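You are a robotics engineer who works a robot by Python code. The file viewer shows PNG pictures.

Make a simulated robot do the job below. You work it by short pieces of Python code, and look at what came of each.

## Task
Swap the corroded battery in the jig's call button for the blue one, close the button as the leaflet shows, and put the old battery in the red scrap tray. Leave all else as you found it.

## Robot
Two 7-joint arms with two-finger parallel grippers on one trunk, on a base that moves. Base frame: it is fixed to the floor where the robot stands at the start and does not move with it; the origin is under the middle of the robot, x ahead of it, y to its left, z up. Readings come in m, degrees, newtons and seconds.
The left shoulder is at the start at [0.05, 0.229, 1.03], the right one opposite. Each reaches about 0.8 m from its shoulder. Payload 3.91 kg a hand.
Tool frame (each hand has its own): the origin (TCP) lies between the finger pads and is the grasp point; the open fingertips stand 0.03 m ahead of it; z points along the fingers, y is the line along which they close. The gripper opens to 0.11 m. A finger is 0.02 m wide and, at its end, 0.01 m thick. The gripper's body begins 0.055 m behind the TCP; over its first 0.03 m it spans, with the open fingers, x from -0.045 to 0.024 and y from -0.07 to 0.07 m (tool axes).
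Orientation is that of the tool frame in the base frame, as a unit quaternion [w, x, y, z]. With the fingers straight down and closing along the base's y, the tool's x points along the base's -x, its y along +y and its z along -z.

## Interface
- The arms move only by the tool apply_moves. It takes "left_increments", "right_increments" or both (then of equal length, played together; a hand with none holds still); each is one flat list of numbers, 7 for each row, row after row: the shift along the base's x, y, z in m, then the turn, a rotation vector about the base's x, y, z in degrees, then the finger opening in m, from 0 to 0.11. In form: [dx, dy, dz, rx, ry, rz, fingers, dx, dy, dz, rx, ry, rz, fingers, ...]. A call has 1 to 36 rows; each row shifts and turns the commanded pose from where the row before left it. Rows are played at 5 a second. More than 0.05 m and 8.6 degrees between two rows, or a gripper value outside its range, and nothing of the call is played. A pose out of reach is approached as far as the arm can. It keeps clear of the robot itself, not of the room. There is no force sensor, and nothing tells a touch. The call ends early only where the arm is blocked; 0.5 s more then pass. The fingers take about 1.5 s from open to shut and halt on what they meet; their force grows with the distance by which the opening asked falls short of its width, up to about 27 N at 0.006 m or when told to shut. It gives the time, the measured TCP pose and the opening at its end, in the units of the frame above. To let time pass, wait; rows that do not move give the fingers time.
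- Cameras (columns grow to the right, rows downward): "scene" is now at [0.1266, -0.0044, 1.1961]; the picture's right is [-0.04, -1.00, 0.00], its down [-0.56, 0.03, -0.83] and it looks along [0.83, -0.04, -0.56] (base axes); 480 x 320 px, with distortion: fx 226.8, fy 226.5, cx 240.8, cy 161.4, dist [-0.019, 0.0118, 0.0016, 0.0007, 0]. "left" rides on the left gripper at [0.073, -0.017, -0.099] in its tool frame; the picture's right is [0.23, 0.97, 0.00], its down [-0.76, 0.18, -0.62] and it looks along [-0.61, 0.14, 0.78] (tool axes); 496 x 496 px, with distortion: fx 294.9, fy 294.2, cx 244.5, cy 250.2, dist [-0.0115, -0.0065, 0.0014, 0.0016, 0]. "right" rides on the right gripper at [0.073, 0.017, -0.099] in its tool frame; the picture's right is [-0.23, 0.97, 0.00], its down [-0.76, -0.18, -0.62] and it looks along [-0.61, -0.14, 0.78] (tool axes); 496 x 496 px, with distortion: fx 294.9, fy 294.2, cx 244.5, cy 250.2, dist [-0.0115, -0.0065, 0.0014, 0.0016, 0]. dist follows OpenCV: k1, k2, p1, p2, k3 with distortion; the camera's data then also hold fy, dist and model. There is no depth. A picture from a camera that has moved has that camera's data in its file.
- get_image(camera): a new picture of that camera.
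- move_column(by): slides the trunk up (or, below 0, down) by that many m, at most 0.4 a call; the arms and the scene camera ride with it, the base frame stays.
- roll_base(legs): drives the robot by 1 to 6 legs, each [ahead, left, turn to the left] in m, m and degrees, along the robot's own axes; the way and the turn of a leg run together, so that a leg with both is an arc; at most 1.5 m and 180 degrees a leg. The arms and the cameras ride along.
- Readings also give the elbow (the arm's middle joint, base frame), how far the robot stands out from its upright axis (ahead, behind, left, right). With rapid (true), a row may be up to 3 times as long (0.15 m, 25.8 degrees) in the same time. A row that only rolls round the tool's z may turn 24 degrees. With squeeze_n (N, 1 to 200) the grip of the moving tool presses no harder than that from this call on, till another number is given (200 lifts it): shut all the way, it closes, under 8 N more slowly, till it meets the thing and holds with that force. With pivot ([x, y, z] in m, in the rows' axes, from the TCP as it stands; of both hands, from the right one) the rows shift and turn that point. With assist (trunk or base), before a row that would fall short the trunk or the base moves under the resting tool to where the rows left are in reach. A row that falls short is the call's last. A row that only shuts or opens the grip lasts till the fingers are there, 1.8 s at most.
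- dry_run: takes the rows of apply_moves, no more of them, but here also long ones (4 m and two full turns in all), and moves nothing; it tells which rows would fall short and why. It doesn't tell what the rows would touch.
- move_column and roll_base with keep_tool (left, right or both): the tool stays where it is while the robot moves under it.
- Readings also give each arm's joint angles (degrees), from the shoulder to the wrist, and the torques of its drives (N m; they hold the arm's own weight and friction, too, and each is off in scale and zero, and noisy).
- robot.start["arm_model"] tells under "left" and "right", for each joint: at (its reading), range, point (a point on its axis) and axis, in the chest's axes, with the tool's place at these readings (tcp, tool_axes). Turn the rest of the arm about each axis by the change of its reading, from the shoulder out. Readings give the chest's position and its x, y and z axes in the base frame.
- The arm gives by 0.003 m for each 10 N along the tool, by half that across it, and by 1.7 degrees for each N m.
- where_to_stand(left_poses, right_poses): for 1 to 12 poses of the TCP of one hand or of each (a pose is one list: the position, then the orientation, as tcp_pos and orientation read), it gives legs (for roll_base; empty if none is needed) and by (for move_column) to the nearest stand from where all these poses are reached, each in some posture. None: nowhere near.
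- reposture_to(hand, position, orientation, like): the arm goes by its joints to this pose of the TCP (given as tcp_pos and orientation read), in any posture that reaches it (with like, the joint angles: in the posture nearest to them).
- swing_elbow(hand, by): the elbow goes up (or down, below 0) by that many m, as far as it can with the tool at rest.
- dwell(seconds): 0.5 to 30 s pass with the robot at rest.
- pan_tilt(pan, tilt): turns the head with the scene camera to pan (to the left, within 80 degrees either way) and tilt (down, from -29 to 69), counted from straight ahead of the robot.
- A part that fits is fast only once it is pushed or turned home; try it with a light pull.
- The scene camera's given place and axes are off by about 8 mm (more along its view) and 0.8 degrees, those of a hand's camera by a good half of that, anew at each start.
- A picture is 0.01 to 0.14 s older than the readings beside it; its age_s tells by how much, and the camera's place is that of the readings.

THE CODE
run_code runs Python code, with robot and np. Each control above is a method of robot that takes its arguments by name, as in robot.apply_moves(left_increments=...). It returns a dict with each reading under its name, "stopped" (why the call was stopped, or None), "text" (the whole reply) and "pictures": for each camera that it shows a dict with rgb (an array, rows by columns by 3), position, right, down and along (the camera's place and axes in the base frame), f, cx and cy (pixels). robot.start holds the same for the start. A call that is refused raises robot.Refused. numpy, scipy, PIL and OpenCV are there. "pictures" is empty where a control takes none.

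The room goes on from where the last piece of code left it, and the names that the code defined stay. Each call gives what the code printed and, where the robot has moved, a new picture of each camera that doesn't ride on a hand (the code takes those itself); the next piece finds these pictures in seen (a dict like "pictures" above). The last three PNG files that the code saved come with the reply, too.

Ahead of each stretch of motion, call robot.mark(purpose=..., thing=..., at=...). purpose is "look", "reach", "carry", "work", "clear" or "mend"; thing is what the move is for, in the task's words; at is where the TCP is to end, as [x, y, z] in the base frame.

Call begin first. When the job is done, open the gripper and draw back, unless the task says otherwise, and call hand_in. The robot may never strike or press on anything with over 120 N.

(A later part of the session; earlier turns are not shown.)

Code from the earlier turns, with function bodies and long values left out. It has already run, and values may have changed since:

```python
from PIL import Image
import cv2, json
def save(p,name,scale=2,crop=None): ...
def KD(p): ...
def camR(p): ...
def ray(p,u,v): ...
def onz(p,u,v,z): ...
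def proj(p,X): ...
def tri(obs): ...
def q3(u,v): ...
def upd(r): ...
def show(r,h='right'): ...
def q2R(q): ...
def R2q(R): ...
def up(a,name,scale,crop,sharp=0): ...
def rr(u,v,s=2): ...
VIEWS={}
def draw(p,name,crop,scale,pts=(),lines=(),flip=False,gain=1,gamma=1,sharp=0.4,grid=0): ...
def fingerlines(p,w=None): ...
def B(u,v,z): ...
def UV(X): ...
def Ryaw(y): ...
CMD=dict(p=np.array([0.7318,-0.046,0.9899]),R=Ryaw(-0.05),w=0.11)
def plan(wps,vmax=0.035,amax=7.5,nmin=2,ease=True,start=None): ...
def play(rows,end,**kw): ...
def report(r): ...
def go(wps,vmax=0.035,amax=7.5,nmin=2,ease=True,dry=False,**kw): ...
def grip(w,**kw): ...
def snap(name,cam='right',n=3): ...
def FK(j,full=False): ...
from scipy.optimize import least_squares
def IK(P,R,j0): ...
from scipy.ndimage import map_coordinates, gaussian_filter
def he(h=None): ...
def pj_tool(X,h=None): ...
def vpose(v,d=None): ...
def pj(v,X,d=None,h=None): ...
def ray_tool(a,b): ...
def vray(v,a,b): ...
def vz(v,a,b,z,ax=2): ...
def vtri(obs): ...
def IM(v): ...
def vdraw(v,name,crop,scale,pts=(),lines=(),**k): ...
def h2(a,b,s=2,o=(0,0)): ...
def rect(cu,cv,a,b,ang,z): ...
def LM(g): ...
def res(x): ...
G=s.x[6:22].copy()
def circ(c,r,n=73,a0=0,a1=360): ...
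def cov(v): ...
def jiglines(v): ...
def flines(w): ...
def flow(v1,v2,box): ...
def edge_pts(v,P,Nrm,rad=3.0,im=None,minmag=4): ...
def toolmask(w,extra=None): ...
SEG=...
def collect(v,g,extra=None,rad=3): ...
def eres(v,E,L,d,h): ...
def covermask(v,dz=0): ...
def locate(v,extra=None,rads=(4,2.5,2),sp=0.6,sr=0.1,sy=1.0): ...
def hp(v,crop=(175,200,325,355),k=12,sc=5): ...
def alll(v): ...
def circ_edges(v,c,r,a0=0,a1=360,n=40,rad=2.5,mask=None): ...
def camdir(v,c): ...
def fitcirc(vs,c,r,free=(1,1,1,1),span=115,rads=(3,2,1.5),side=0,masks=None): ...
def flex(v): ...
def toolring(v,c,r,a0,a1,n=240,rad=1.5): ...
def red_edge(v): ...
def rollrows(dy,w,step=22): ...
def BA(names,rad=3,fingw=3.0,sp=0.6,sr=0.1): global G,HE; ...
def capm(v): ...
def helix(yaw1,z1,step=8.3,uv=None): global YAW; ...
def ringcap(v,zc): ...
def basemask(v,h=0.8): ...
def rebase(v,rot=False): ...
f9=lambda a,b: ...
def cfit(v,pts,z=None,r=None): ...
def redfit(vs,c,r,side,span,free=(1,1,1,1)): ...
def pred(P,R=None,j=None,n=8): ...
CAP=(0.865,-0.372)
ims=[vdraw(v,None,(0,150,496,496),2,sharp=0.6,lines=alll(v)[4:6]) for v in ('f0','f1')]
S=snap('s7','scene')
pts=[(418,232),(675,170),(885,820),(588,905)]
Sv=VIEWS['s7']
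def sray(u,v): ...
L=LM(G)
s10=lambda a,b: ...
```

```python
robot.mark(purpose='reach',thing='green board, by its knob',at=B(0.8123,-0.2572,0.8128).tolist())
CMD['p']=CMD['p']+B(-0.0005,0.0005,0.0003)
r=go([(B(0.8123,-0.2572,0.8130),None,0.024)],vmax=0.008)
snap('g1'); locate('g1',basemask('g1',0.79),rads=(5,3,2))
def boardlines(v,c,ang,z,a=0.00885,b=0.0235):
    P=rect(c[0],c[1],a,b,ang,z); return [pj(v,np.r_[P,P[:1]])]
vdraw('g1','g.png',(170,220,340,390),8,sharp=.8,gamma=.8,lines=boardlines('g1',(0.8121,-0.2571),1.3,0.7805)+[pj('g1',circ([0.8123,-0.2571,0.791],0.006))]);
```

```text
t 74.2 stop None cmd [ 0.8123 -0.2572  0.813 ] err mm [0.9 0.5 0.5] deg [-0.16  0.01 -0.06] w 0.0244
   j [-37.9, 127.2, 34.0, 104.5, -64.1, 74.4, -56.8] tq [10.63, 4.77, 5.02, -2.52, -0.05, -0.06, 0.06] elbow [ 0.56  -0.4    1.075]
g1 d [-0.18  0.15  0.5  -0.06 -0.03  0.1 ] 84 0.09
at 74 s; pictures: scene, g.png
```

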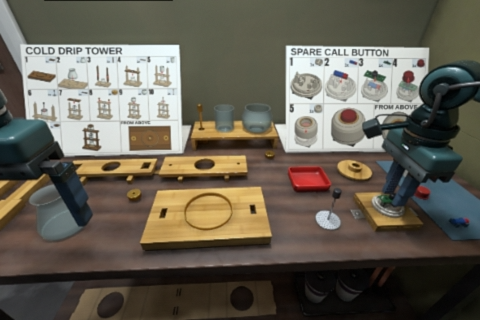

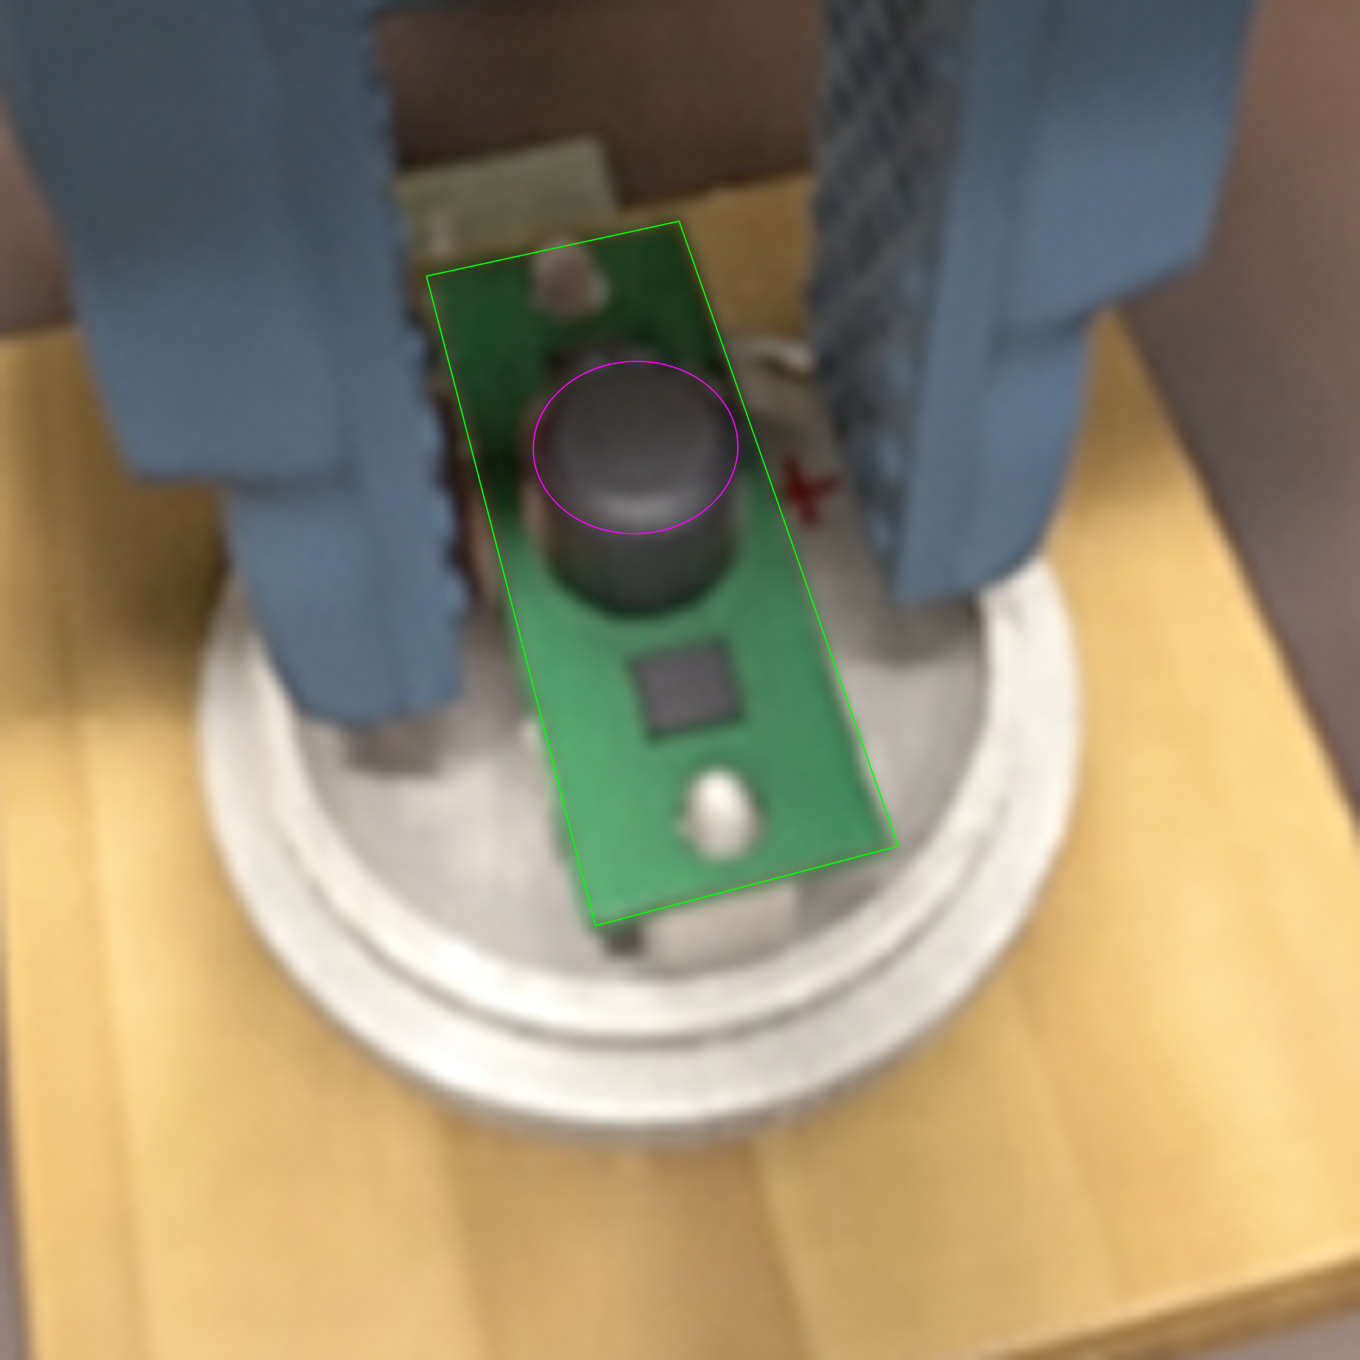

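```python
r=grip(0.0,squeeze_n=16); snap('g2'); locate('g2',basemask('g2',0.79),rads=(5,3,2))
robot.mark(purpose='carry',thing='green board, to the mat',at=B(0.828,-0.415,0.777).tolist())
r=go([(B(0.8123,-0.2572,0.825),None,None)],vmax=0.004)
snap('g3'); locate('g3',basemask('g3',0.80),rads=(5,3,2))
ims=[vdraw(v,None,(170,220,340,390),5.5,sharp=0.6,gamma=.8) for v in ('g2','g3')]
Image.fromarray(np.hstack(ims)).save('f.png')
vdraw('d0','g.png',(425,145,496,205),14,sharp=.8);
for q in [(1317,217),(1405,190),(1368,270),(1462,240)]: print(vz('d0',*h2(*q,3,(0,100)),0.745))
```

```text
t 75.3 stop None cmd [ 0.8123 -0.2572  0.813 ] err mm [0.3 0.3 1.7] deg [-0.18 -0.15 -0.06] w 0.0119
   j [-37.8, 127.2, 34.1, 104.5, -64.1, 74.4, -56.8] tq [11.01, 5.45, 5.02, -2.68, 0.05, 0.05, 0.02] elbow [ 0.56  -0.4    1.075]
g2 d [ 0.05  0.17  0.68 -0.06 -0.06  0.07] 87 0.08
t 76.8 stop None cmd [ 0.8123 -0.2572  0.825 ] err mm [1.  0.7 1.5] deg [-0.18 -0.15 -0.06] w 0.0118
   j [-36.6, 127.5, 34.5, 104.0, -63.1, 75.9, -57.1] tq [11.26, 5.13, 5.41, -3.31, 0.09, 0.09, -0.04] elbow [ 0.556 -0.399  1.084]
g3 d [-0.15  0.74 -0.08 -0.03 -0.04  0.08] 88 0.09
[ 0.7902 -0.4631  0.745 ]
[ 0.763  -0.4669  0.745 ]
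[ 0.7909 -0.444   0.745 ]
[ 0.7631 -0.4476  0.745 ]
at 77 s; pictures: scene, f.png, g.png
```

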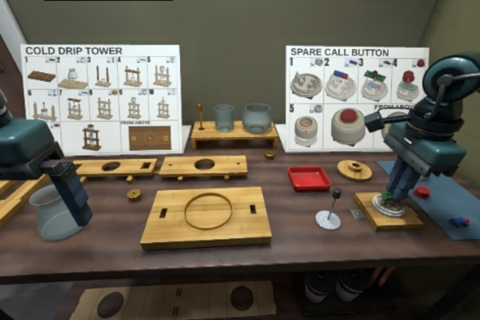

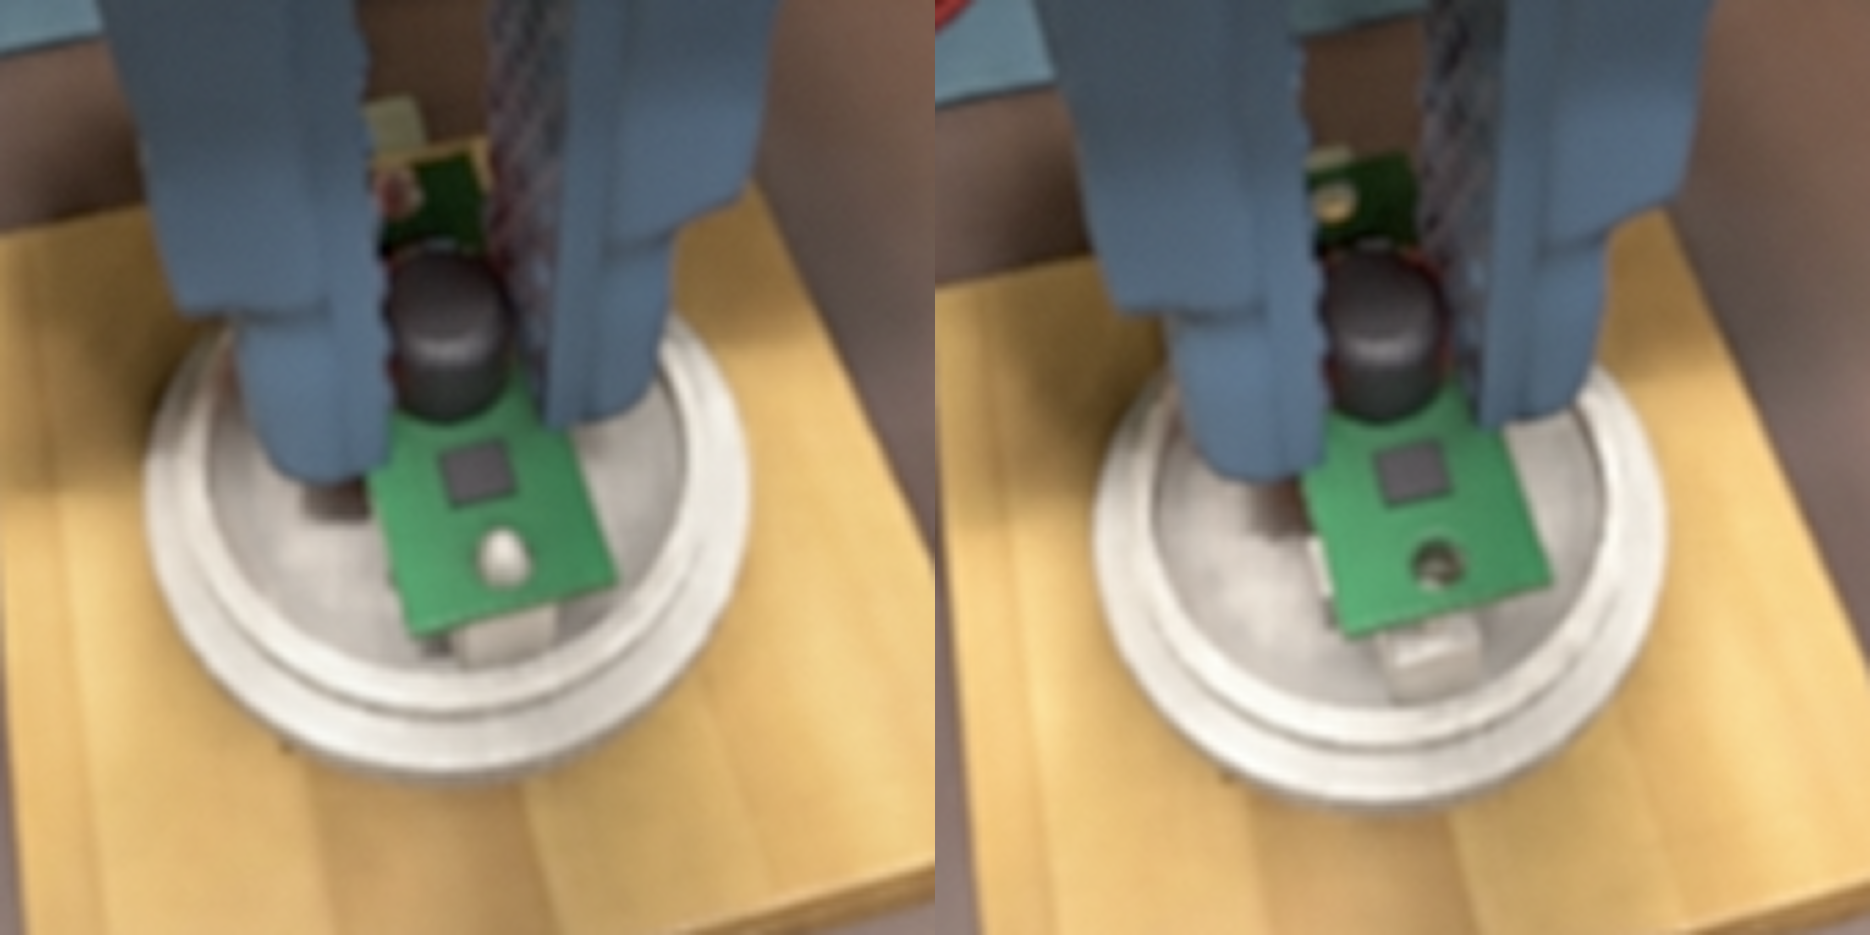

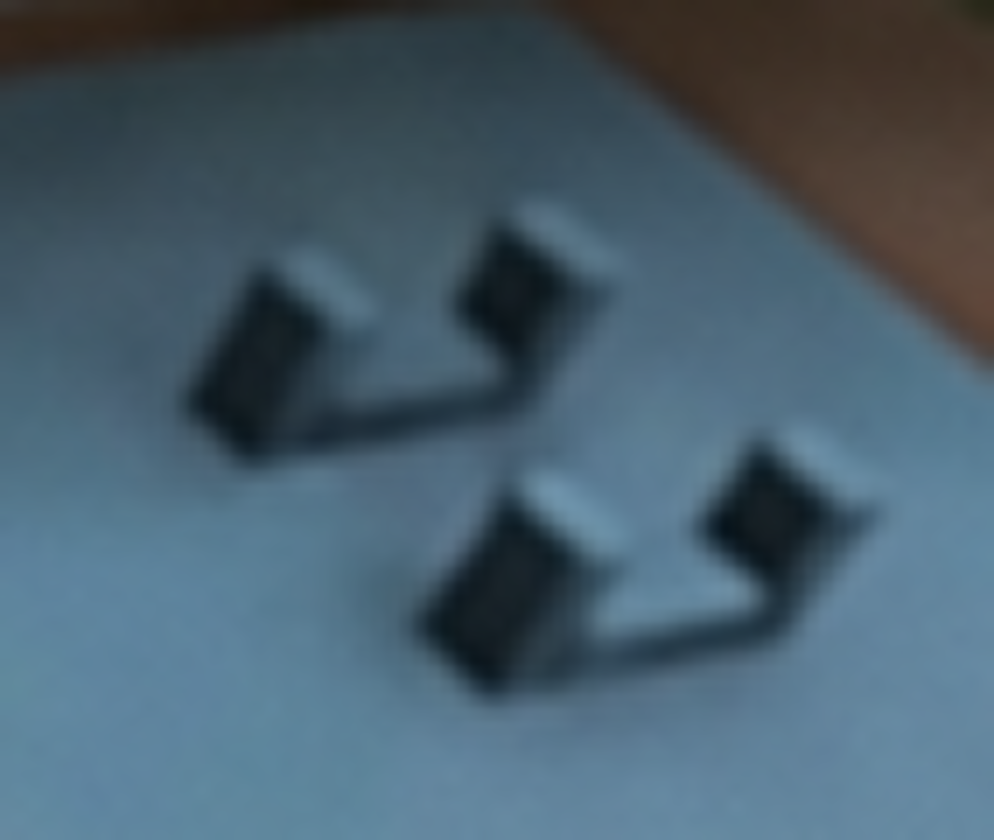

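```python
BRD=(0.828,-0.412)
robot.mark(purpose='carry',thing='green board, to the mat',at=B(*BRD,0.776).tolist())
r=go([(B(0.8123,-0.2572,0.835),None,None),(B(0.822,-0.35,0.83),None,None),(B(*BRD,0.80),None,None),(B(*BRD,0.781),None,None)],vmax=0.024)
snap('h0')
r=go([(B(*BRD,0.7755),None,None)],vmax=0.003); snap('h1')
print(flow('g3','h0',(245,300,275,330)),flow('h0','h1',(245,300,275,330)))
for v in('h0','h1'): locate(v,[],rads=(6,3,2))
ims=[vdraw(v,None,(100,170,496,496),2.4,sharp=0.6,lines=alll(v)[4:6]) for v in ('h0','h1')]
Image.fromarray(np.hstack(ims)).save('f.png')
S=snap('s8','scene'); draw(S,'s.png',(360,180,430,235),16);
```

```text
t 79.0 stop None cmd [ 0.828 -0.412  0.781] err mm [ 0.1 -1.3 -0.1] deg [-0.18 -0.15 -0.06] w 0.0118
   j [-41.0, 116.5, 28.4, 84.9, -68.7, 76.9, -82.1] tq [10.92, 6.9, 5.4, -2.17, -0.05, -0.04, 0.05] elbow [ 0.536 -0.433  1.031]
t 79.9 stop None cmd [ 0.828  -0.412   0.7755] err mm [ 1.5 -0.3  0.6] deg [-0.18 -0.15 -0.06] w 0.0118
   j [-41.5, 116.4, 28.3, 85.0, -68.8, 76.3, -82.1] tq [10.45, 6.85, 5.36, -2.15, -0.03, -0.05, 0.03] elbow [ 0.536 -0.436  1.028]
(array([-1.21,  0.14]), 0.789) (array([-0.07, -0.15]), 0.971)
Traceback (most recent call last):
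  File "code57", line 8, in <module>
    for v in('h0','h1'): locate(v,[],rads=(6,3,2))
                         ~~~~~~^^^^^^^^^^^^^^^^^^^
  File "code22", line 9, in locate
    s=least_squares(res,VIEWS[v]['d']); VIEWS[v]['d']=s.x
  File "code22", line 8, in res
    e=eres(v,E,L,d,HE)/0.6; return np.r_[d[:3]/sp,d[3:]/np.array([sr,sr,sy]),np.sign(e)*np.sqrt(0.8*(np.sqrt(e*e+0.16)-0.4))]
      ~~~~^^^^^^^^^^^^
  File "code20", line 38, in eres
    return np.concatenate([((pj(v,L[a]+f[:,None]*(L[b]-L[a]),d,h)-Q)*N).sum(1) for a,b,f,Q,N in E])
           ~~~~~~~~~~~~~~^^^^^^^^^^^^^^^^^^^^^^^^^^^^^^^^^^^^^^^^^^^^^^^^^^^^^^^^^^^^^^^^^^^^^^^^^^
ValueError: need at least one array to concatenate
at 80 s; pictures: scene
```

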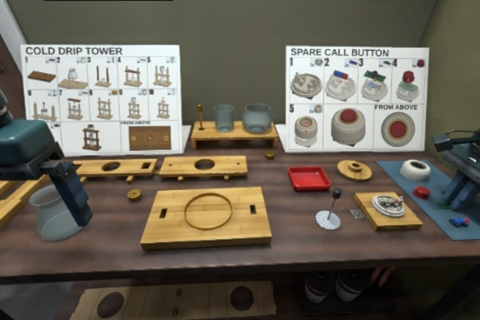

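```python
def infront(v,X):
    t,R=vpose(v); tc,Rc=he(); c=((np.atleast_2d(X)-t)@R-tc)@Rc; return (c[:,2]>0.02)&(np.hypot(c[:,0],c[:,1])<1.6*c[:,2])
SEG+= [('mBL','mBR'),('mFR','mBR')]
def collect(v,g,extra=None,rad=3):
    L=LM(g); m=toolmask(VIEWS[v]['w'],extra); im=gaussian_filter(IM(v),(0.7,0.7,0)); out=[]
    jb=np.array([L[k] for k in('jFL','jFR','jBR','jBL')]); jb=np.r_[jb,jb-[0,0,.016]]; mj=np.zeros_like(m); ok=infront(v,jb)
    if ok.sum()>=3: cv2.fillConvexPoly(mj,cv2.convexHull(pj(v,jb[ok]).round().astype(np.int32)),1); mj=cv2.dilate(mj,np.ones((7,7),np.uint8))
    for a,b in SEG:
        if b=='mBR' and not USEFAR: continue
        n=6 if a[0]=='t' else 22; f=np.linspace(0.12,0.88 if b[-1]!='2' else 0.7,n) if a[0]=='t' else np.linspace(0.04,0.96,n)
        X=L[a]+f[:,None]*(L[b]-L[a]); P=pj(v,X); Tg=pj(v,X+1e-3*(L[b]-L[a]))-P; Tg/=np.linalg.norm(Tg,axis=1)[:,None]; N=np.c_[-Tg[:,1],Tg[:,0]]
        ins=(P.min(1)>6)&(P.max(1)<489)&infront(v,X); Pi=np.clip(P.round().astype(int),0,495); ins&=m[Pi[:,1],Pi[:,0]]==0
        if a[0]!='j': ins&=mj[Pi[:,1],Pi[:,0]]==0
        if ins.sum()==0: continue
        off,ok,st=edge_pts(v,P[ins],N[ins],rad,im)
        if ok.sum(): out.append((a,b,f[ins][ok],(P[ins]+off[:,None]*N[ins])[ok],N[ins][ok]))
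    return out
USEFAR=False
for v in('h0','h1'): locate(v,[],rads=(6,3,2))
X=vz('h0',385,255,0.746)
print(flow('h0','h1',(345,235,420,300)),pj('h1',X,d=np.zeros(6))-pj('h0',X,d=np.zeros(6)))
ims=[vdraw(v,None,(100,170,496,496),2.4,sharp=0.6,lines=alll(v)[4:6]) for v in ('h0','h1')]
Image.fromarray(np.hstack(ims)).save('f.png')
S=snap('s8','scene'); draw(S,'s.png',(360,180,430,235),16);
```

```text
h0 d [ 0.53 -0.41 -0.37 -0.03 -0.02  0.15] 32 0.09
h1 d [-0.13 -0.27  0.12 -0.03  0.01  0.15] 32 0.07
(array([ 2.3 , -4.54]), 0.992) [[ 3.4978 -6.1958]]
at 80 s; pictures: f.png, s.png
```

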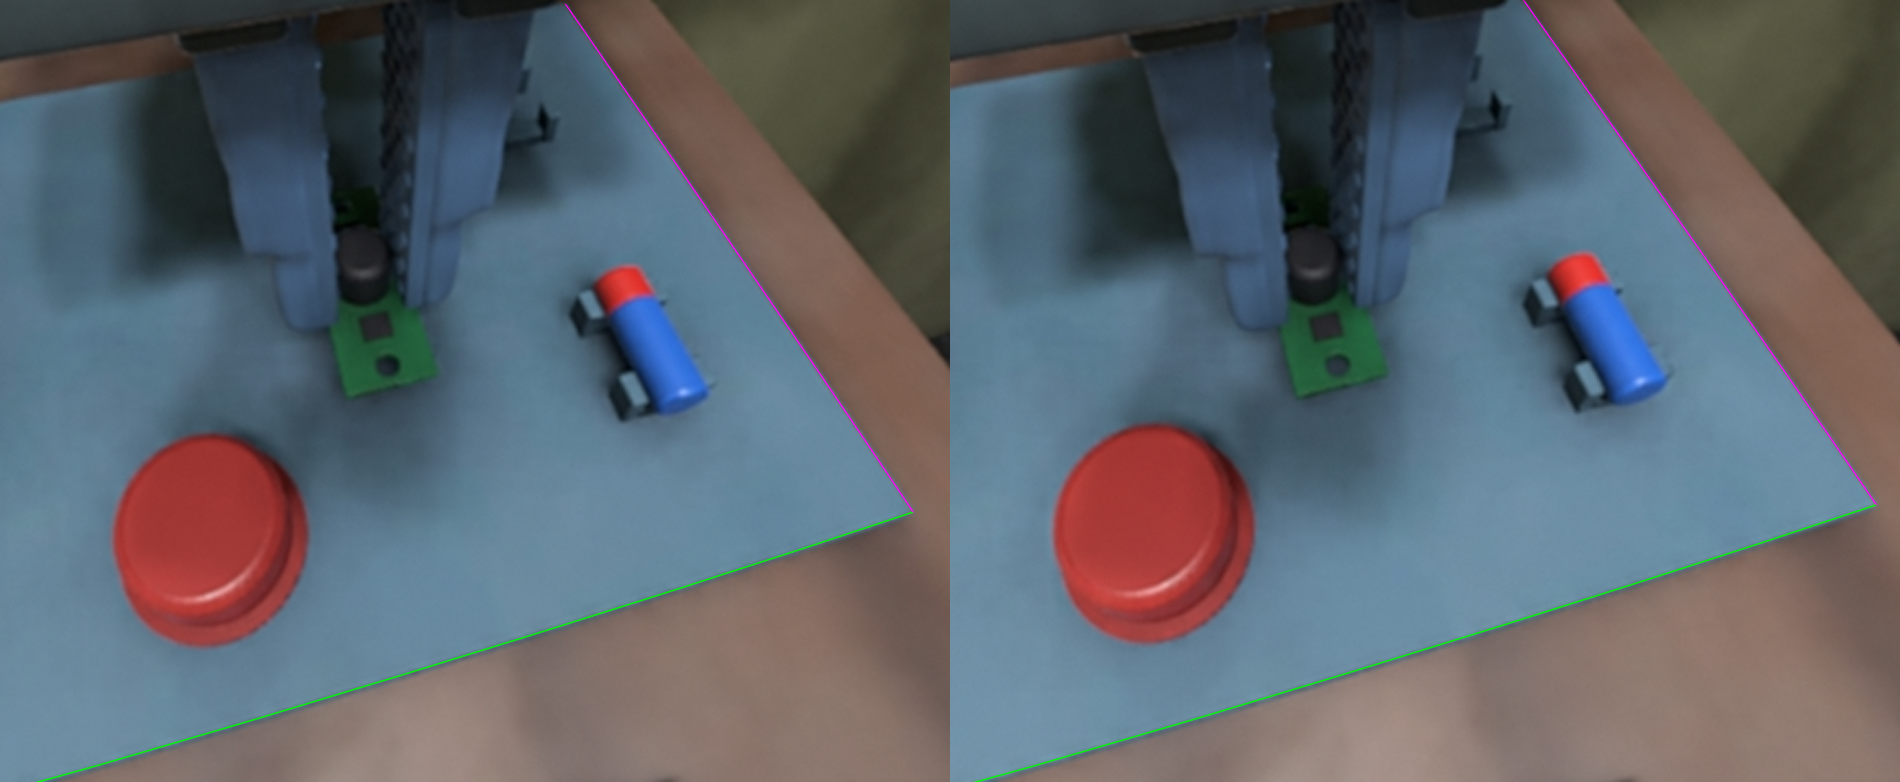

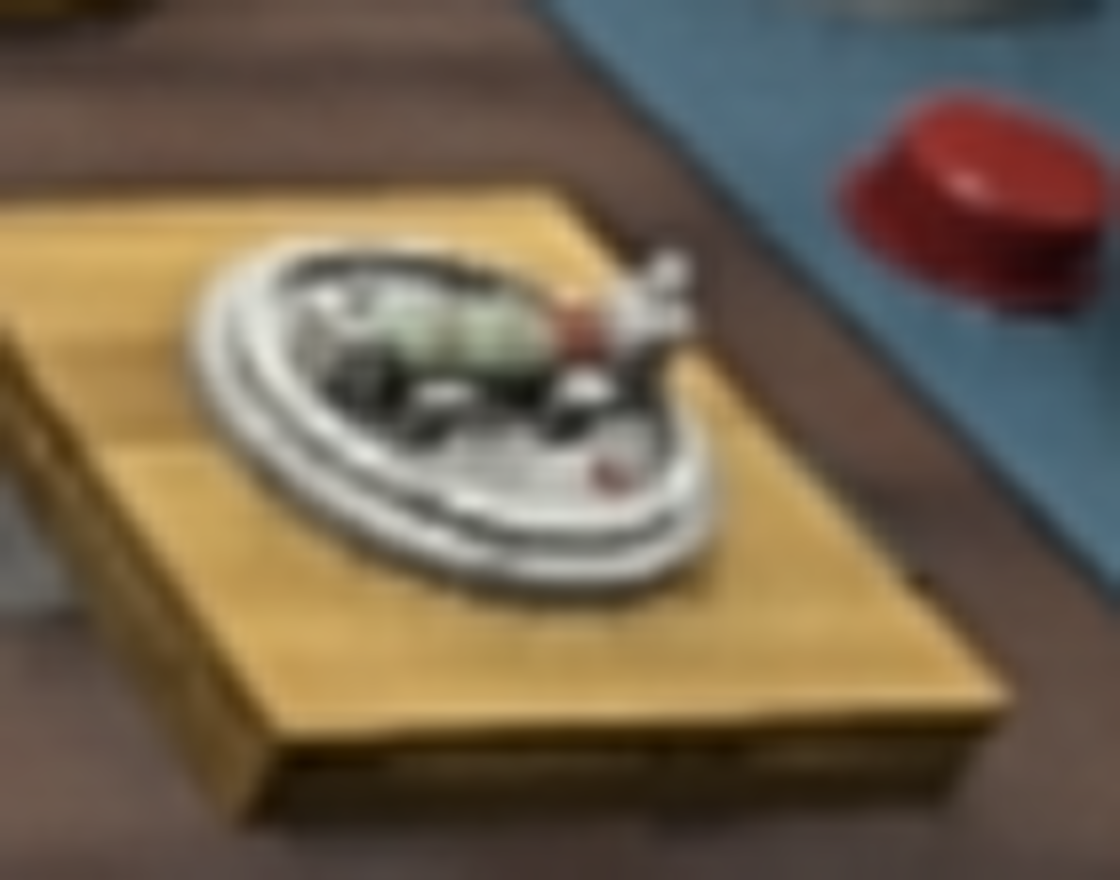

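```python
robot.mark(purpose='clear',thing='green board',at=B(*BRD,0.80).tolist())
r=grip(0.024); snap('h2'); print(flow('h1','h2',(245,300,275,330)))
robot.mark(purpose='reach',thing='corroded battery',at=B(0.8124,-0.257,0.825).tolist())
r=go([(B(*BRD,0.80),None,None),(B(0.822,-0.35,0.825),None,None),(B(0.8124,-0.257,0.825),None,None)],vmax=0.028)
snap('i0'); locate('i0',basemask('i0',0.785),rads=(5,3,2))
vdraw('i0','g.png',(190,250,315,375),12,sharp=.8,gamma=.9);
```

```text
t 80.5 stop None cmd [ 0.828  -0.412   0.7755] err mm [1.9 0.  0.4] deg [-0.18 -0.15 -0.06] w 0.0239
   j [-41.6, 116.5, 28.3, 85.0, -68.7, 76.2, -82.0] tq [11.1, 6.95, 5.3, -2.03, -0.03, 0.05, -0.01] elbow [ 0.537 -0.434  1.031]
(array([ 1.12, -0.85]), 0.969)
t 82.5 stop None cmd [ 0.8124 -0.257   0.825 ] err mm [1.8 1.7 1. ] deg [-0.25 -0.06 -0.06] w 0.0239
   j [-37.2, 127.1, 35.5, 104.1, -63.7, 76.4, -56.6] tq [11.33, 4.52, 5.28, -3.02, 0.08, 0.02, -0.02] elbow [ 0.558 -0.4    1.076]
i0 d [-0.47  1.09  0.23 -0.06 -0.03  0.07] 87 0.12
at 83 s; pictures: scene, g.png
```

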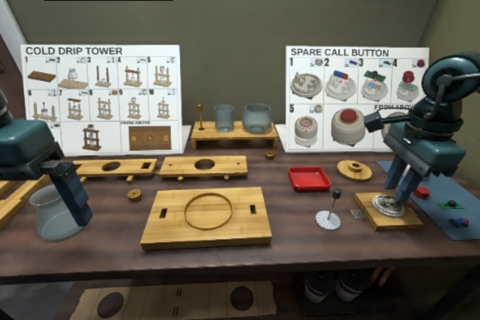

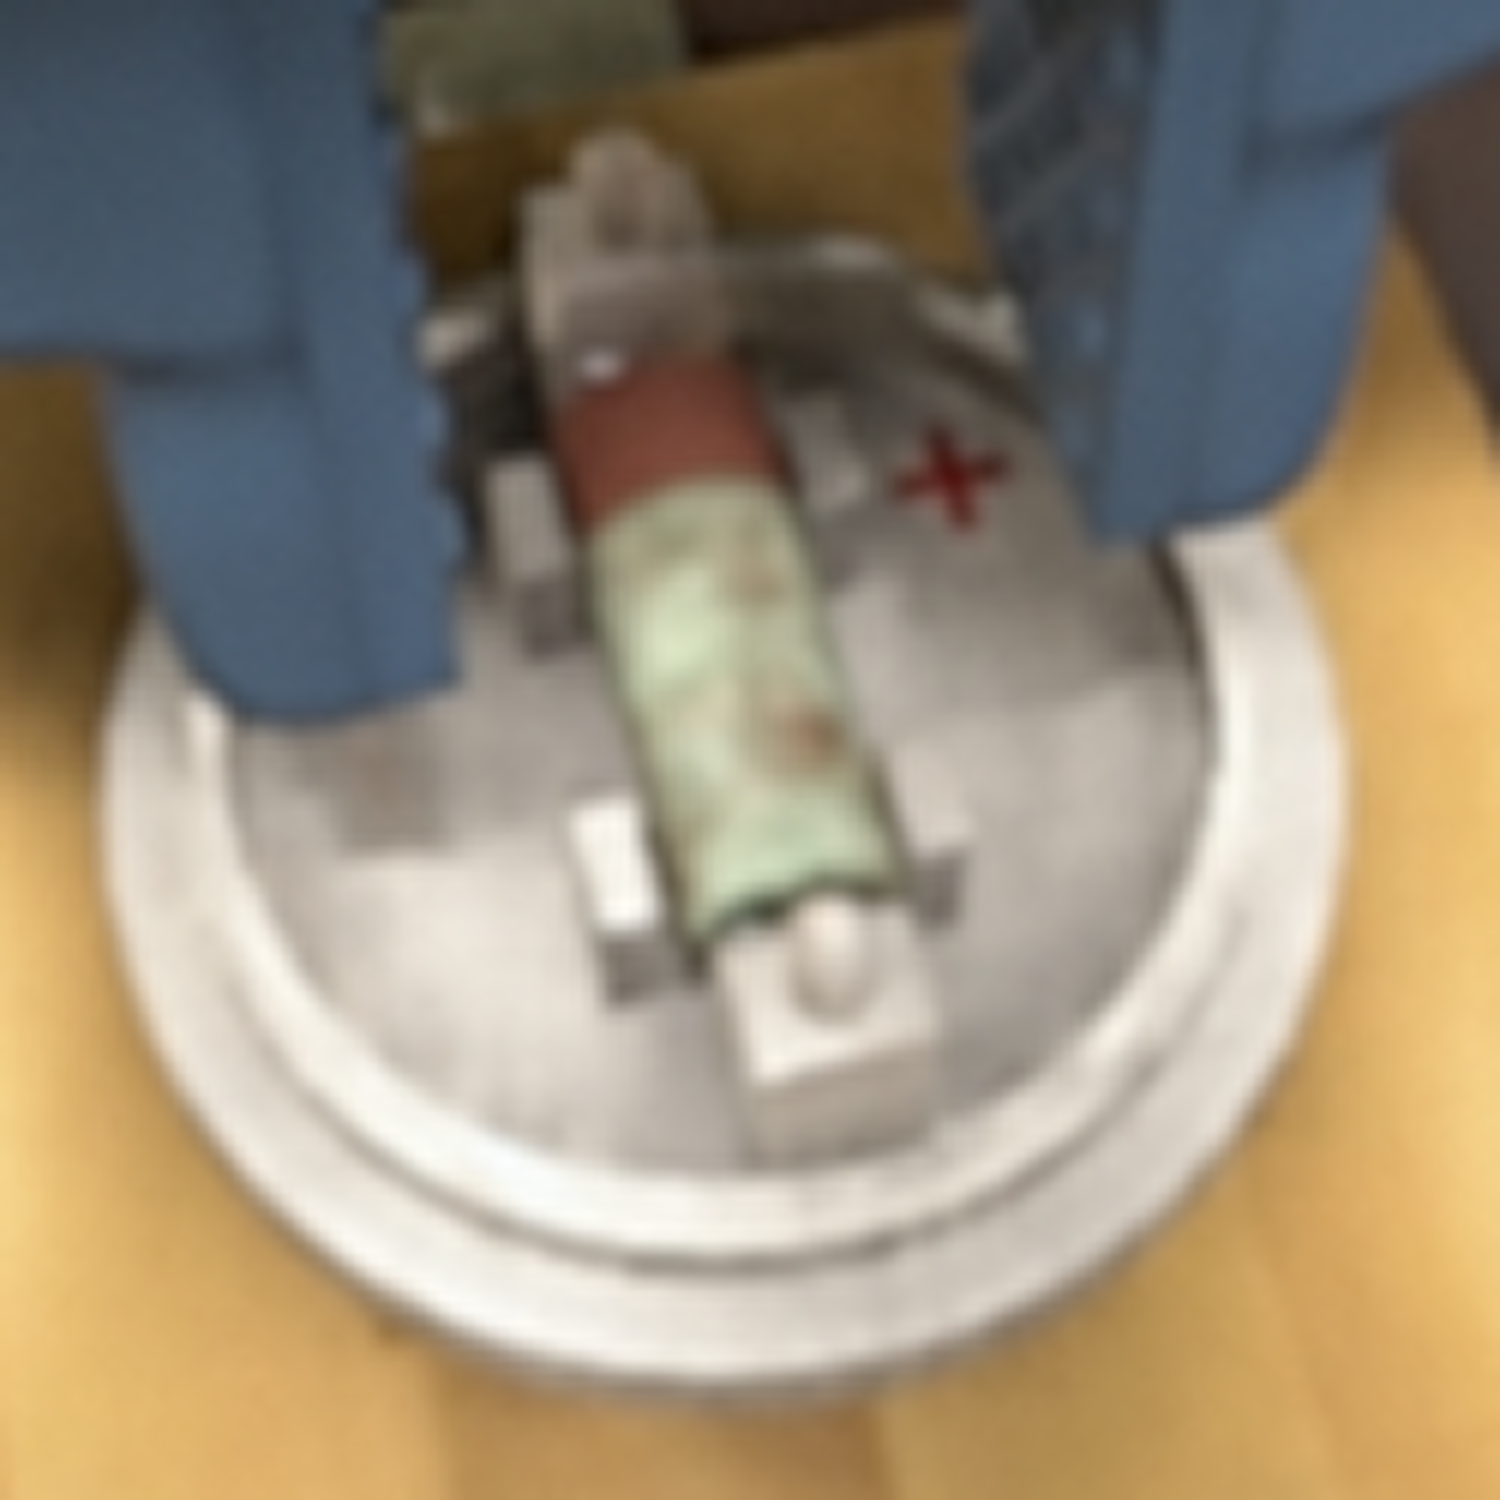

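```python
f12=lambda a,b:h2(a,b,12,(190,250))
def PP(v,f,pts,z): return np.array([vz(v,*f(*q),z) for q in pts])*1000
nl=[(572,812),(640,797),(665,922),(598,937)]; fl=[(485,465),(545,452),(572,570),(510,585)]; nr=[(880,742),(940,727),(975,845),(912,860)]; fr=[(783,405),(835,395),(875,500),(815,515)]
npo=[(715,935),(905,893),(945,1025),(757,1078)]; fpo=[(527,190),(685,157),(715,250),(555,282)]
print('posts',PP('i0',f12,npo,0.7785).round(1).tolist(),PP('i0',f12,fpo,0.7785).round(1).tolist(),PP('i0',f12,npo+fpo,0.7785).mean(0))
print('pin feet',PP('i0',f12,[(832,980),(622,212)],0.7785),'tips',PP('i0',f12,[(822,925),(612,160)],0.7835))
for z in(0.765,0.767,0.769,0.771): print(z,PP('i0',f12,nl+fl+nr+fr,z).mean(0).round(2),[PP('i0',f12,w,z).mean(0)[:2].round(1).tolist() for w in(nl,fl,nr,fr)])
print(PP('i0',f12,nl,0.768))
for z in(0.759,0.761,0.763): print('floor',z,PP('i0',f12,[(612,1005),(548,655)],z).round(1).tolist(),PP('i0',f12,[(950,478)],z).round(1), cfit('i0',[f12(100,820),f12(1350,790),f12(740,1385),f12(300,1240),f12(1170,1210)],z=z)[0])
print('rim',cfit('i0',[f12(235,800),f12(1215,760),f12(730,1175),f12(400,1080),f12(1080,1050),f12(830,265)],z=0.767))
for z in(0.768,0.770,0.772): print('bat',z,PP('i0',f12,[(548,420),(755,375),(690,950),(905,880)],z).round(1).tolist())
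# blue battery views
ims=[vdraw('h2',None,(330,260,410,350),9,sharp=.8),vdraw('f2',None,(350,185,430,275),9,sharp=.8),vdraw('a10',None,(415,190,495,280),9,sharp=.8,gamma=.8)]
Image.fromarray(np.hstack(ims)).save('f.png')
```

```text
posts [[816.0, -241.0, 778.5], [807.9, -240.8, 778.5], [807.8, -234.9, 778.5], [815.8, -234.6, 778.5]] [[816.1, -280.1, 778.5], [808.2, -280.1, 778.5], [808.1, -274.4, 778.5], [815.9, -274.5, 778.5]] [ 811.9689 -257.5526  778.5   ]
pin feet [[ 811.805  -237.8975  778.5   ]
 [ 811.9015 -277.6659  778.5   ]] tips [[ 812.1705 -238.2565  783.5   ]
 [ 812.2694 -277.2838  783.5   ]]
0.765 [ 811.18 -260.5   765.  ] [[818.5, -251.0], [818.9, -270.0], [803.7, -251.0], [803.6, -270.0]]
0.767 [ 811.39 -259.49  767.  ] [[818.6, -250.1], [819.0, -268.9], [804.0, -250.1], [803.9, -268.8]]
0.769 [ 811.6  -258.47  769.  ] [[818.7, -249.2], [819.1, -267.8], [804.3, -249.2], [804.2, -267.7]]
0.771 [ 811.81 -257.46  771.  ] [[818.9, -248.3], [819.2, -266.6], [804.6, -248.4], [804.5, -266.6]]
[[ 820.1904 -252.7289  768.    ]
 [ 816.9976 -252.6968  768.    ]
 [ 817.2358 -246.5041  768.    ]
 [ 820.3109 -246.54    768.    ]]
floor 0.759 [[820.0, -246.9, 759.0], [819.2, -265.5, 759.0]] [[ 796.9 -270.4  759. ]] [ 811.7905 -258.4833   30.6065]
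floor 0.761 [[820.1, -246.1, 761.0], [819.3, -264.5, 761.0]] [[ 797.3 -269.3  761. ]] [ 811.9862 -257.5315   30.225 ]
floor 0.763 [[820.1, -245.3, 763.0], [819.4, -263.4, 763.0]] [[ 797.6 -268.2  763. ]] [ 812.182  -256.5798   29.8436]
rim (array([ 811.7561, -258.1278,   23.7866]), array([-0.34, -0.46, -0.06,  0.27,  0.35,  0.25]))
bat 0.768 [[817.0, -273.5, 768.0], [806.4, -273.5, 768.0], [816.4, -244.9, 768.0], [806.2, -245.8, 768.0]]
bat 0.77 [[817.1, -272.3, 770.0], [806.7, -272.3, 770.0], [816.6, -244.1, 770.0], [806.5, -245.0, 770.0]]
bat 0.772 [[817.3, -271.1, 772.0], [807.0, -271.1, 772.0], [816.7, -243.3, 772.0], [806.8, -244.1, 772.0]]
at 83 s; pictures: none, as the robot has not moved
```

View /workdir/runs/start0/f.png

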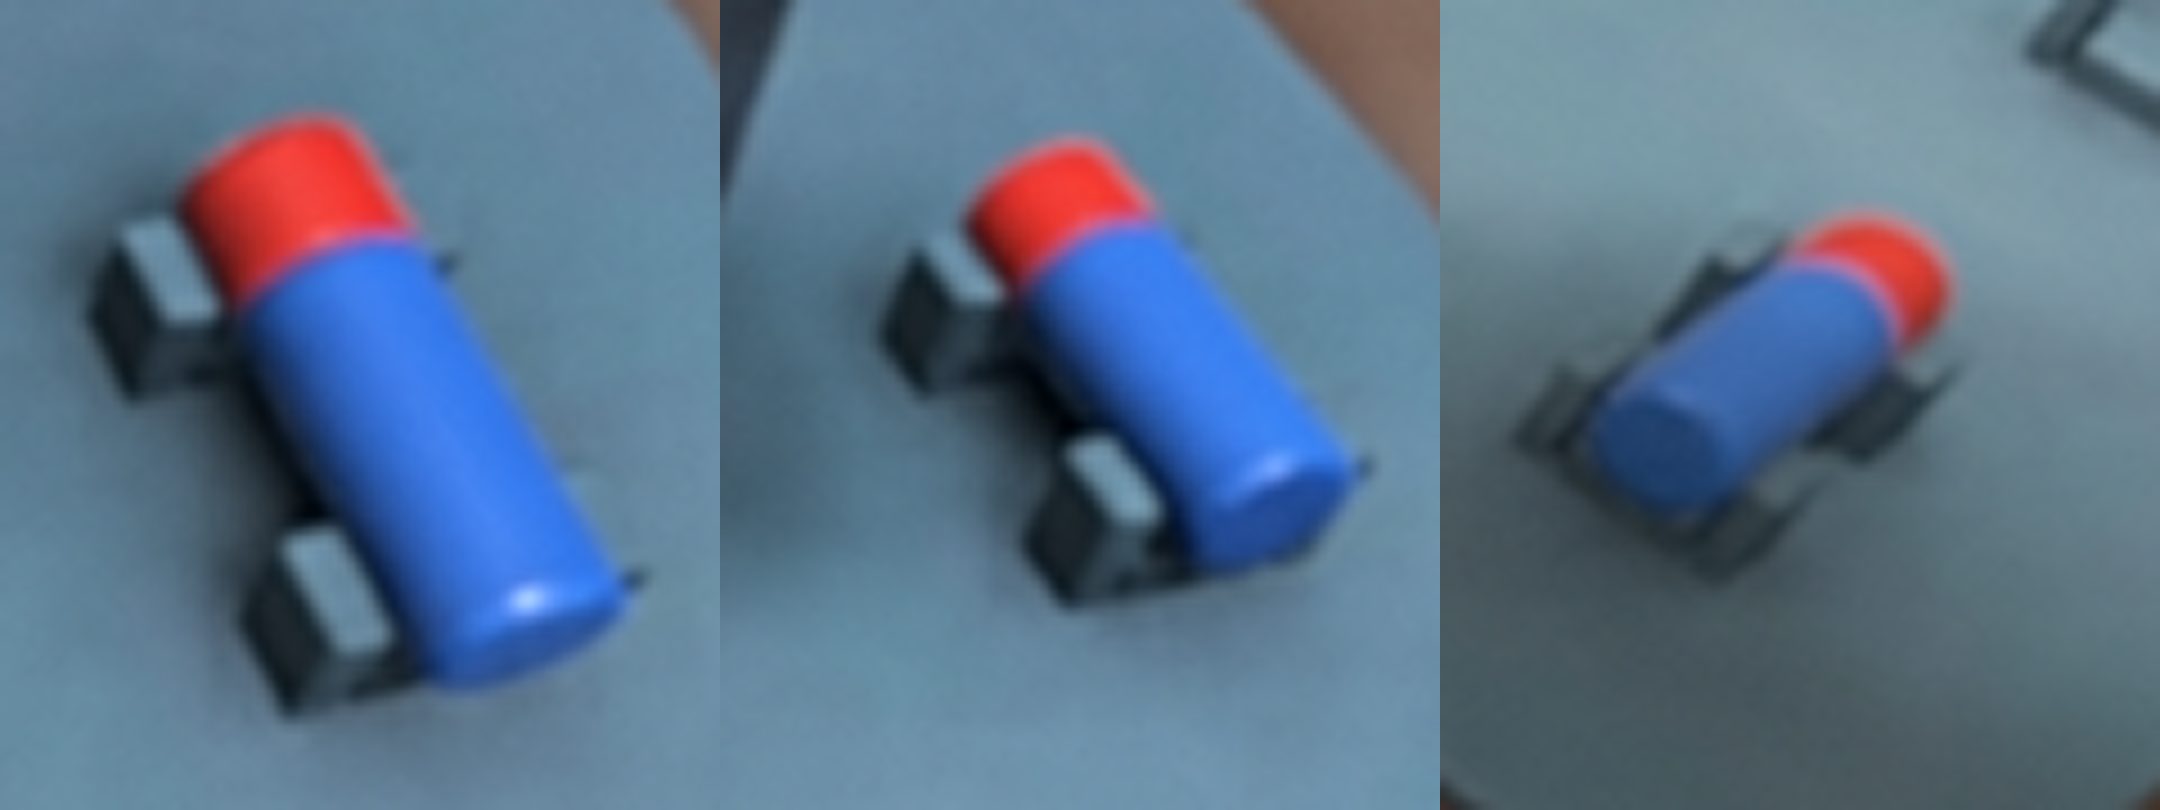

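```python
for v in('h2','f2'): locate(v,[],rads=(6,3,2))
def cylpts(c,ang,r,Lh,n=40,pitch=0):
    ax=np.array([np.sin(np.radians(ang)),-np.cos(np.radians(ang)),np.radians(pitch)]); e1=np.array([np.cos(np.radians(ang)),np.sin(np.radians(ang)),0]); e2=np.array([0,0,1.])
    t=np.linspace(0,2*np.pi,n); ringp=r*(np.cos(t)[:,None]*e1+np.sin(t)[:,None]*e2)
    return [np.array(c)+s*ax+ringp for s in Lh]
def hull(P): 
    h=cv2.convexHull(P.astype(np.float32),returnPoints=False)[:,0]; return P[np.r_[h,h[0]]]
def sdist(H,Q):
    Hc=H[:-1].astype(np.float32); 
    a=H[:-1];b=H[1:];ab=b-a; t=np.clip(((Q[:,None]-a)*ab).sum(-1)/((ab*ab).sum(-1)+1e-12),0,1); d=np.linalg.norm(Q[:,None]-(a+t[...,None]*ab),axis=-1).min(1)
    return d*np.array([-1 if cv2.pointPolygonTest(Hc,(float(q[0]),float(q[1])),False)>0 else 1 for q in Q])
def batcontour(v,box):
    im=IM(v)[box[1]:box[3],box[0]:box[2]]; b=cv2.resize(im,None,fx=6,fy=6,interpolation=cv2.INTER_CUBIC)
    s=b.sum(-1)+20; m=((b[...,2]-b[...,1])/s>0.115)|((b[...,0]-b[...,1])/s>0.10)|((b[...,0]+b[...,2]-2*b[...,1])/s>0.13)
    m=cv2.morphologyEx(m.astype(np.uint8),cv2.MORPH_CLOSE,np.ones((9,9),np.uint8))
    cs,_=cv2.findContours(m,cv2.RETR_EXTERNAL,cv2.CHAIN_APPROX_NONE); c=max(cs,key=cv2.contourArea)[::8,0]
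    return (c+.5)/6-.5+box[:2]
BV={'h2':(330,260,410,350),'f2':(350,185,430,275),'a10':(415,190,495,280),'a1':(410,225,465,265),'a2':(245,185,290,230)}
CT={v:batcontour(v,np.array(b)) for v,b in BV.items()}
def bres(x):
    C=np.concatenate(cylpts(x[:3]/1000,x[3],x[4]/1000,[-x[5]/2000,x[5]/2000]))
    return np.concatenate([sdist(hull(pj(v,C)),Q) for v,Q in CT.items()])
s=least_squares(bres,[778,-386.6,748,0.5,5.15,28],loss='soft_l1',f_scale=.3,diff_step=1e-5); print(s.x,np.median(abs(s.fun))); BB=s.x
h9=lambda a,b:h2(a,b,9,(330,260)); ff=lambda a,b:h2(a-720,b,9,(350,185)); aa=lambda a,b:h2(a-1440,b,9,(415,190))
print('wall top corner',vtri([('h2',*h9(340,655)),('f2',*ff(1122,532))]),vtri([('h2',*h9(165,322)),('f2',*ff(965,308))]))
print('wall foot',vtri([('h2',*h9(292,716)),('f2',*ff(1068,608))]),vtri([('h2',*h9(133,402)),('f2',*ff(922,398))]))
for z in (0.747,0.749): print(z,PP('h2',h9,[(280,537),(335,525),(392,642),(340,655),(118,226),(168,213),(220,310),(165,322)],z)[:,:2].round(1).tolist())
def bl(v,x): 
    Cs=cylpts(x[:3]/1000,x[3],x[4]/1000,[-x[5]/2000,x[5]/2000]); return [hull(pj(v,np.concatenate(Cs)))]+[pj(v,c) for c in Cs]
ims=[vdraw(v,None,BV[v],8,sharp=.8,lines=bl(v,BB)) for v in('h2','f2','a10')]
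Image.fromarray(np.hstack(ims)).save('f.png')
```

```text
h2 d [ 0.44  0.36 -0.37 -0.02 -0.02  0.15] 29 0.08
f2 d [-0.53 -0.2  -1.31 -0.03  0.13  0.26] 53 0.4
[ 778.3109 -385.2424  750.4099    0.7418    5.2358   26.5524] 0.37686647369872284
wall top corner (array([ 0.7871, -0.3737,  0.7501]), [array([-0.8, -0.3]), array([0.7, 0.2])]) (array([ 0.7876, -0.3916,  0.7506]), [array([-0.6, -0.2]), array([0.5, 0.1])])
wall foot (array([ 0.7875, -0.3737,  0.743 ]), [array([-1.2, -0.5]), array([1. , 0.3])]) (array([ 0.7876, -0.3914,  0.7425]), [array([-1. , -0.4]), array([0.8, 0.3])])
0.747 [[785.3, -380.7], [782.4, -380.6], [782.6, -374.4], [785.3, -374.5], [785.6, -399.0], [782.7, -399.1], [782.6, -393.0], [785.7, -393.1]]
0.749 [[786.3, -380.0], [783.4, -379.9], [783.6, -373.8], [786.3, -373.9], [786.6, -398.0], [783.7, -398.1], [783.6, -392.1], [786.6, -392.2]]
at 83 s; pictures: f.png
```

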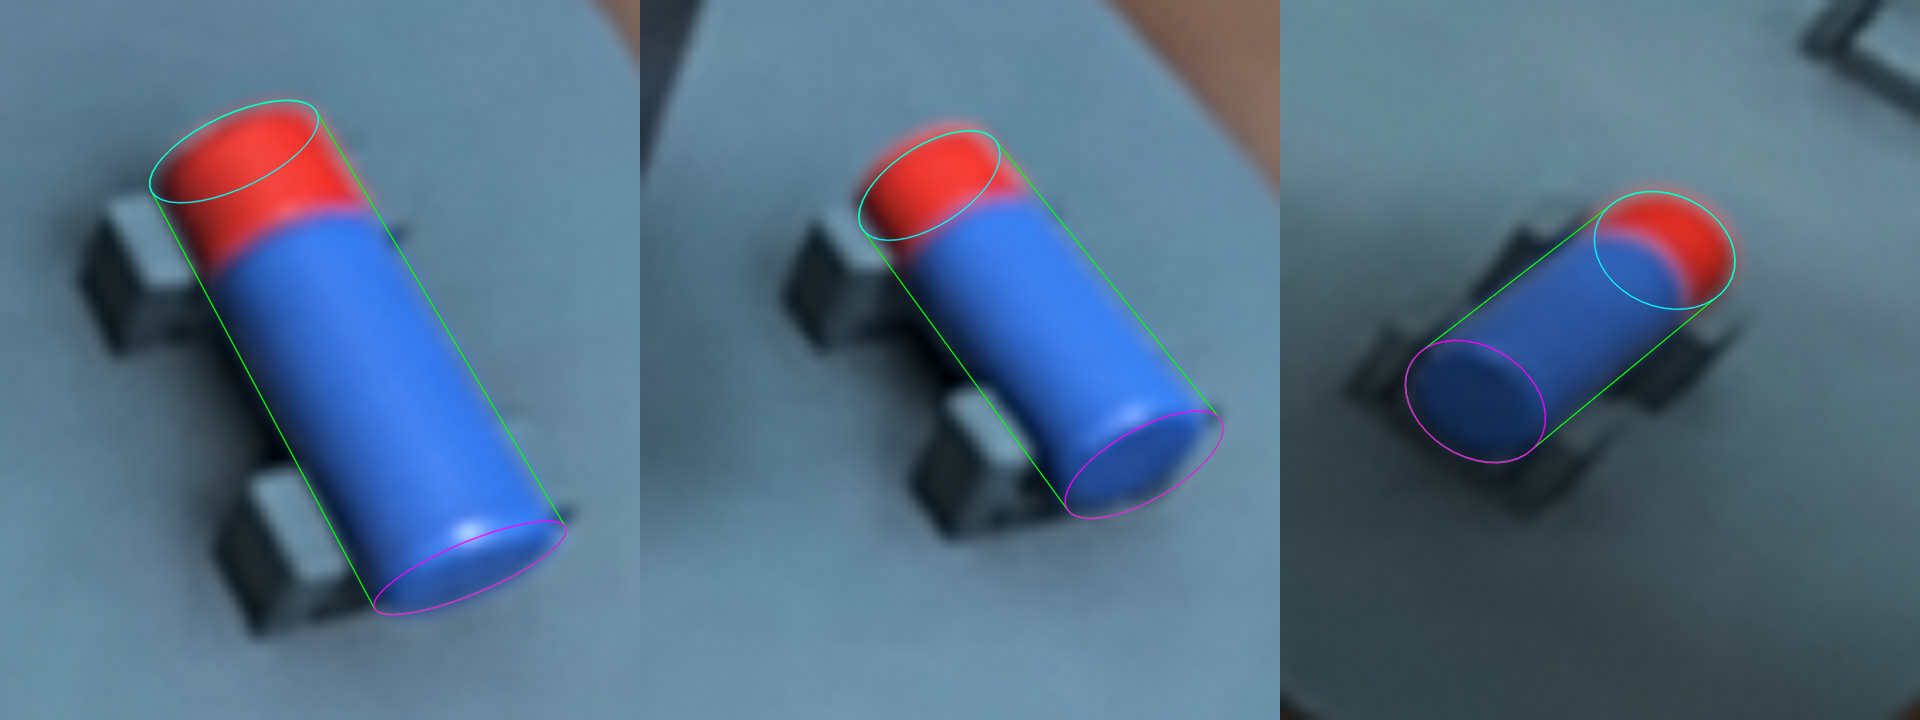

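```python
def box(c,ang,u0,u1,v0,v1,z0,z1):
    cs,sn=np.cos(np.radians(ang)),np.sin(np.radians(ang))
    f=lambda a,b,z:[c[0]+a*cs-b*sn,c[1]+a*sn+b*cs,z]
    T=[f(u0,v0,z1),f(u1,v0,z1),f(u1,v1,z1),f(u0,v1,z1)]; Bt=[f(u0,v0,z0),f(u1,v0,z0),f(u1,v1,z0),f(u0,v1,z0)]
    return np.array([T[0],T[1],T[2],T[3],T[0],Bt[0],Bt[1],T[1],Bt[1],Bt[2],T[2],Bt[2],Bt[3],T[3],Bt[3],Bt[0]])/1000
def enh(v,c,half,sc):
    cx,cy=np.round(pj(v,c)[0]).astype(int); cx=min(cx,496-half); crop=(cx-half,cy-half,cx+half,cy+half)
    a=IM(v)[crop[1]:crop[3],crop[0]:crop[2]]; return crop,float(150/np.percentile(a[...,1],90))
ims=[]
for v in('a10','b4','a9','a1'):
    crop,gn=enh(v,BB[:3]/1000,30,14); print(v,crop); ims.append(vdraw(v,None,crop,14,sharp=1.2,gain=gn,gamma=.9))
Image.fromarray(np.vstack([np.hstack(ims[:2]),np.hstack(ims[2:])])).save('f.png')
```

```text
a10 (np.int64(421), np.int64(200), np.int64(481), np.int64(260))
b4 (np.int64(420), np.int64(205), np.int64(480), np.int64(265))
a9 (np.int64(360), np.int64(156), np.int64(420), np.int64(216))
a1 (np.int64(406), np.int64(212), np.int64(466), np.int64(272))
at 83 s; pictures: f.png
```

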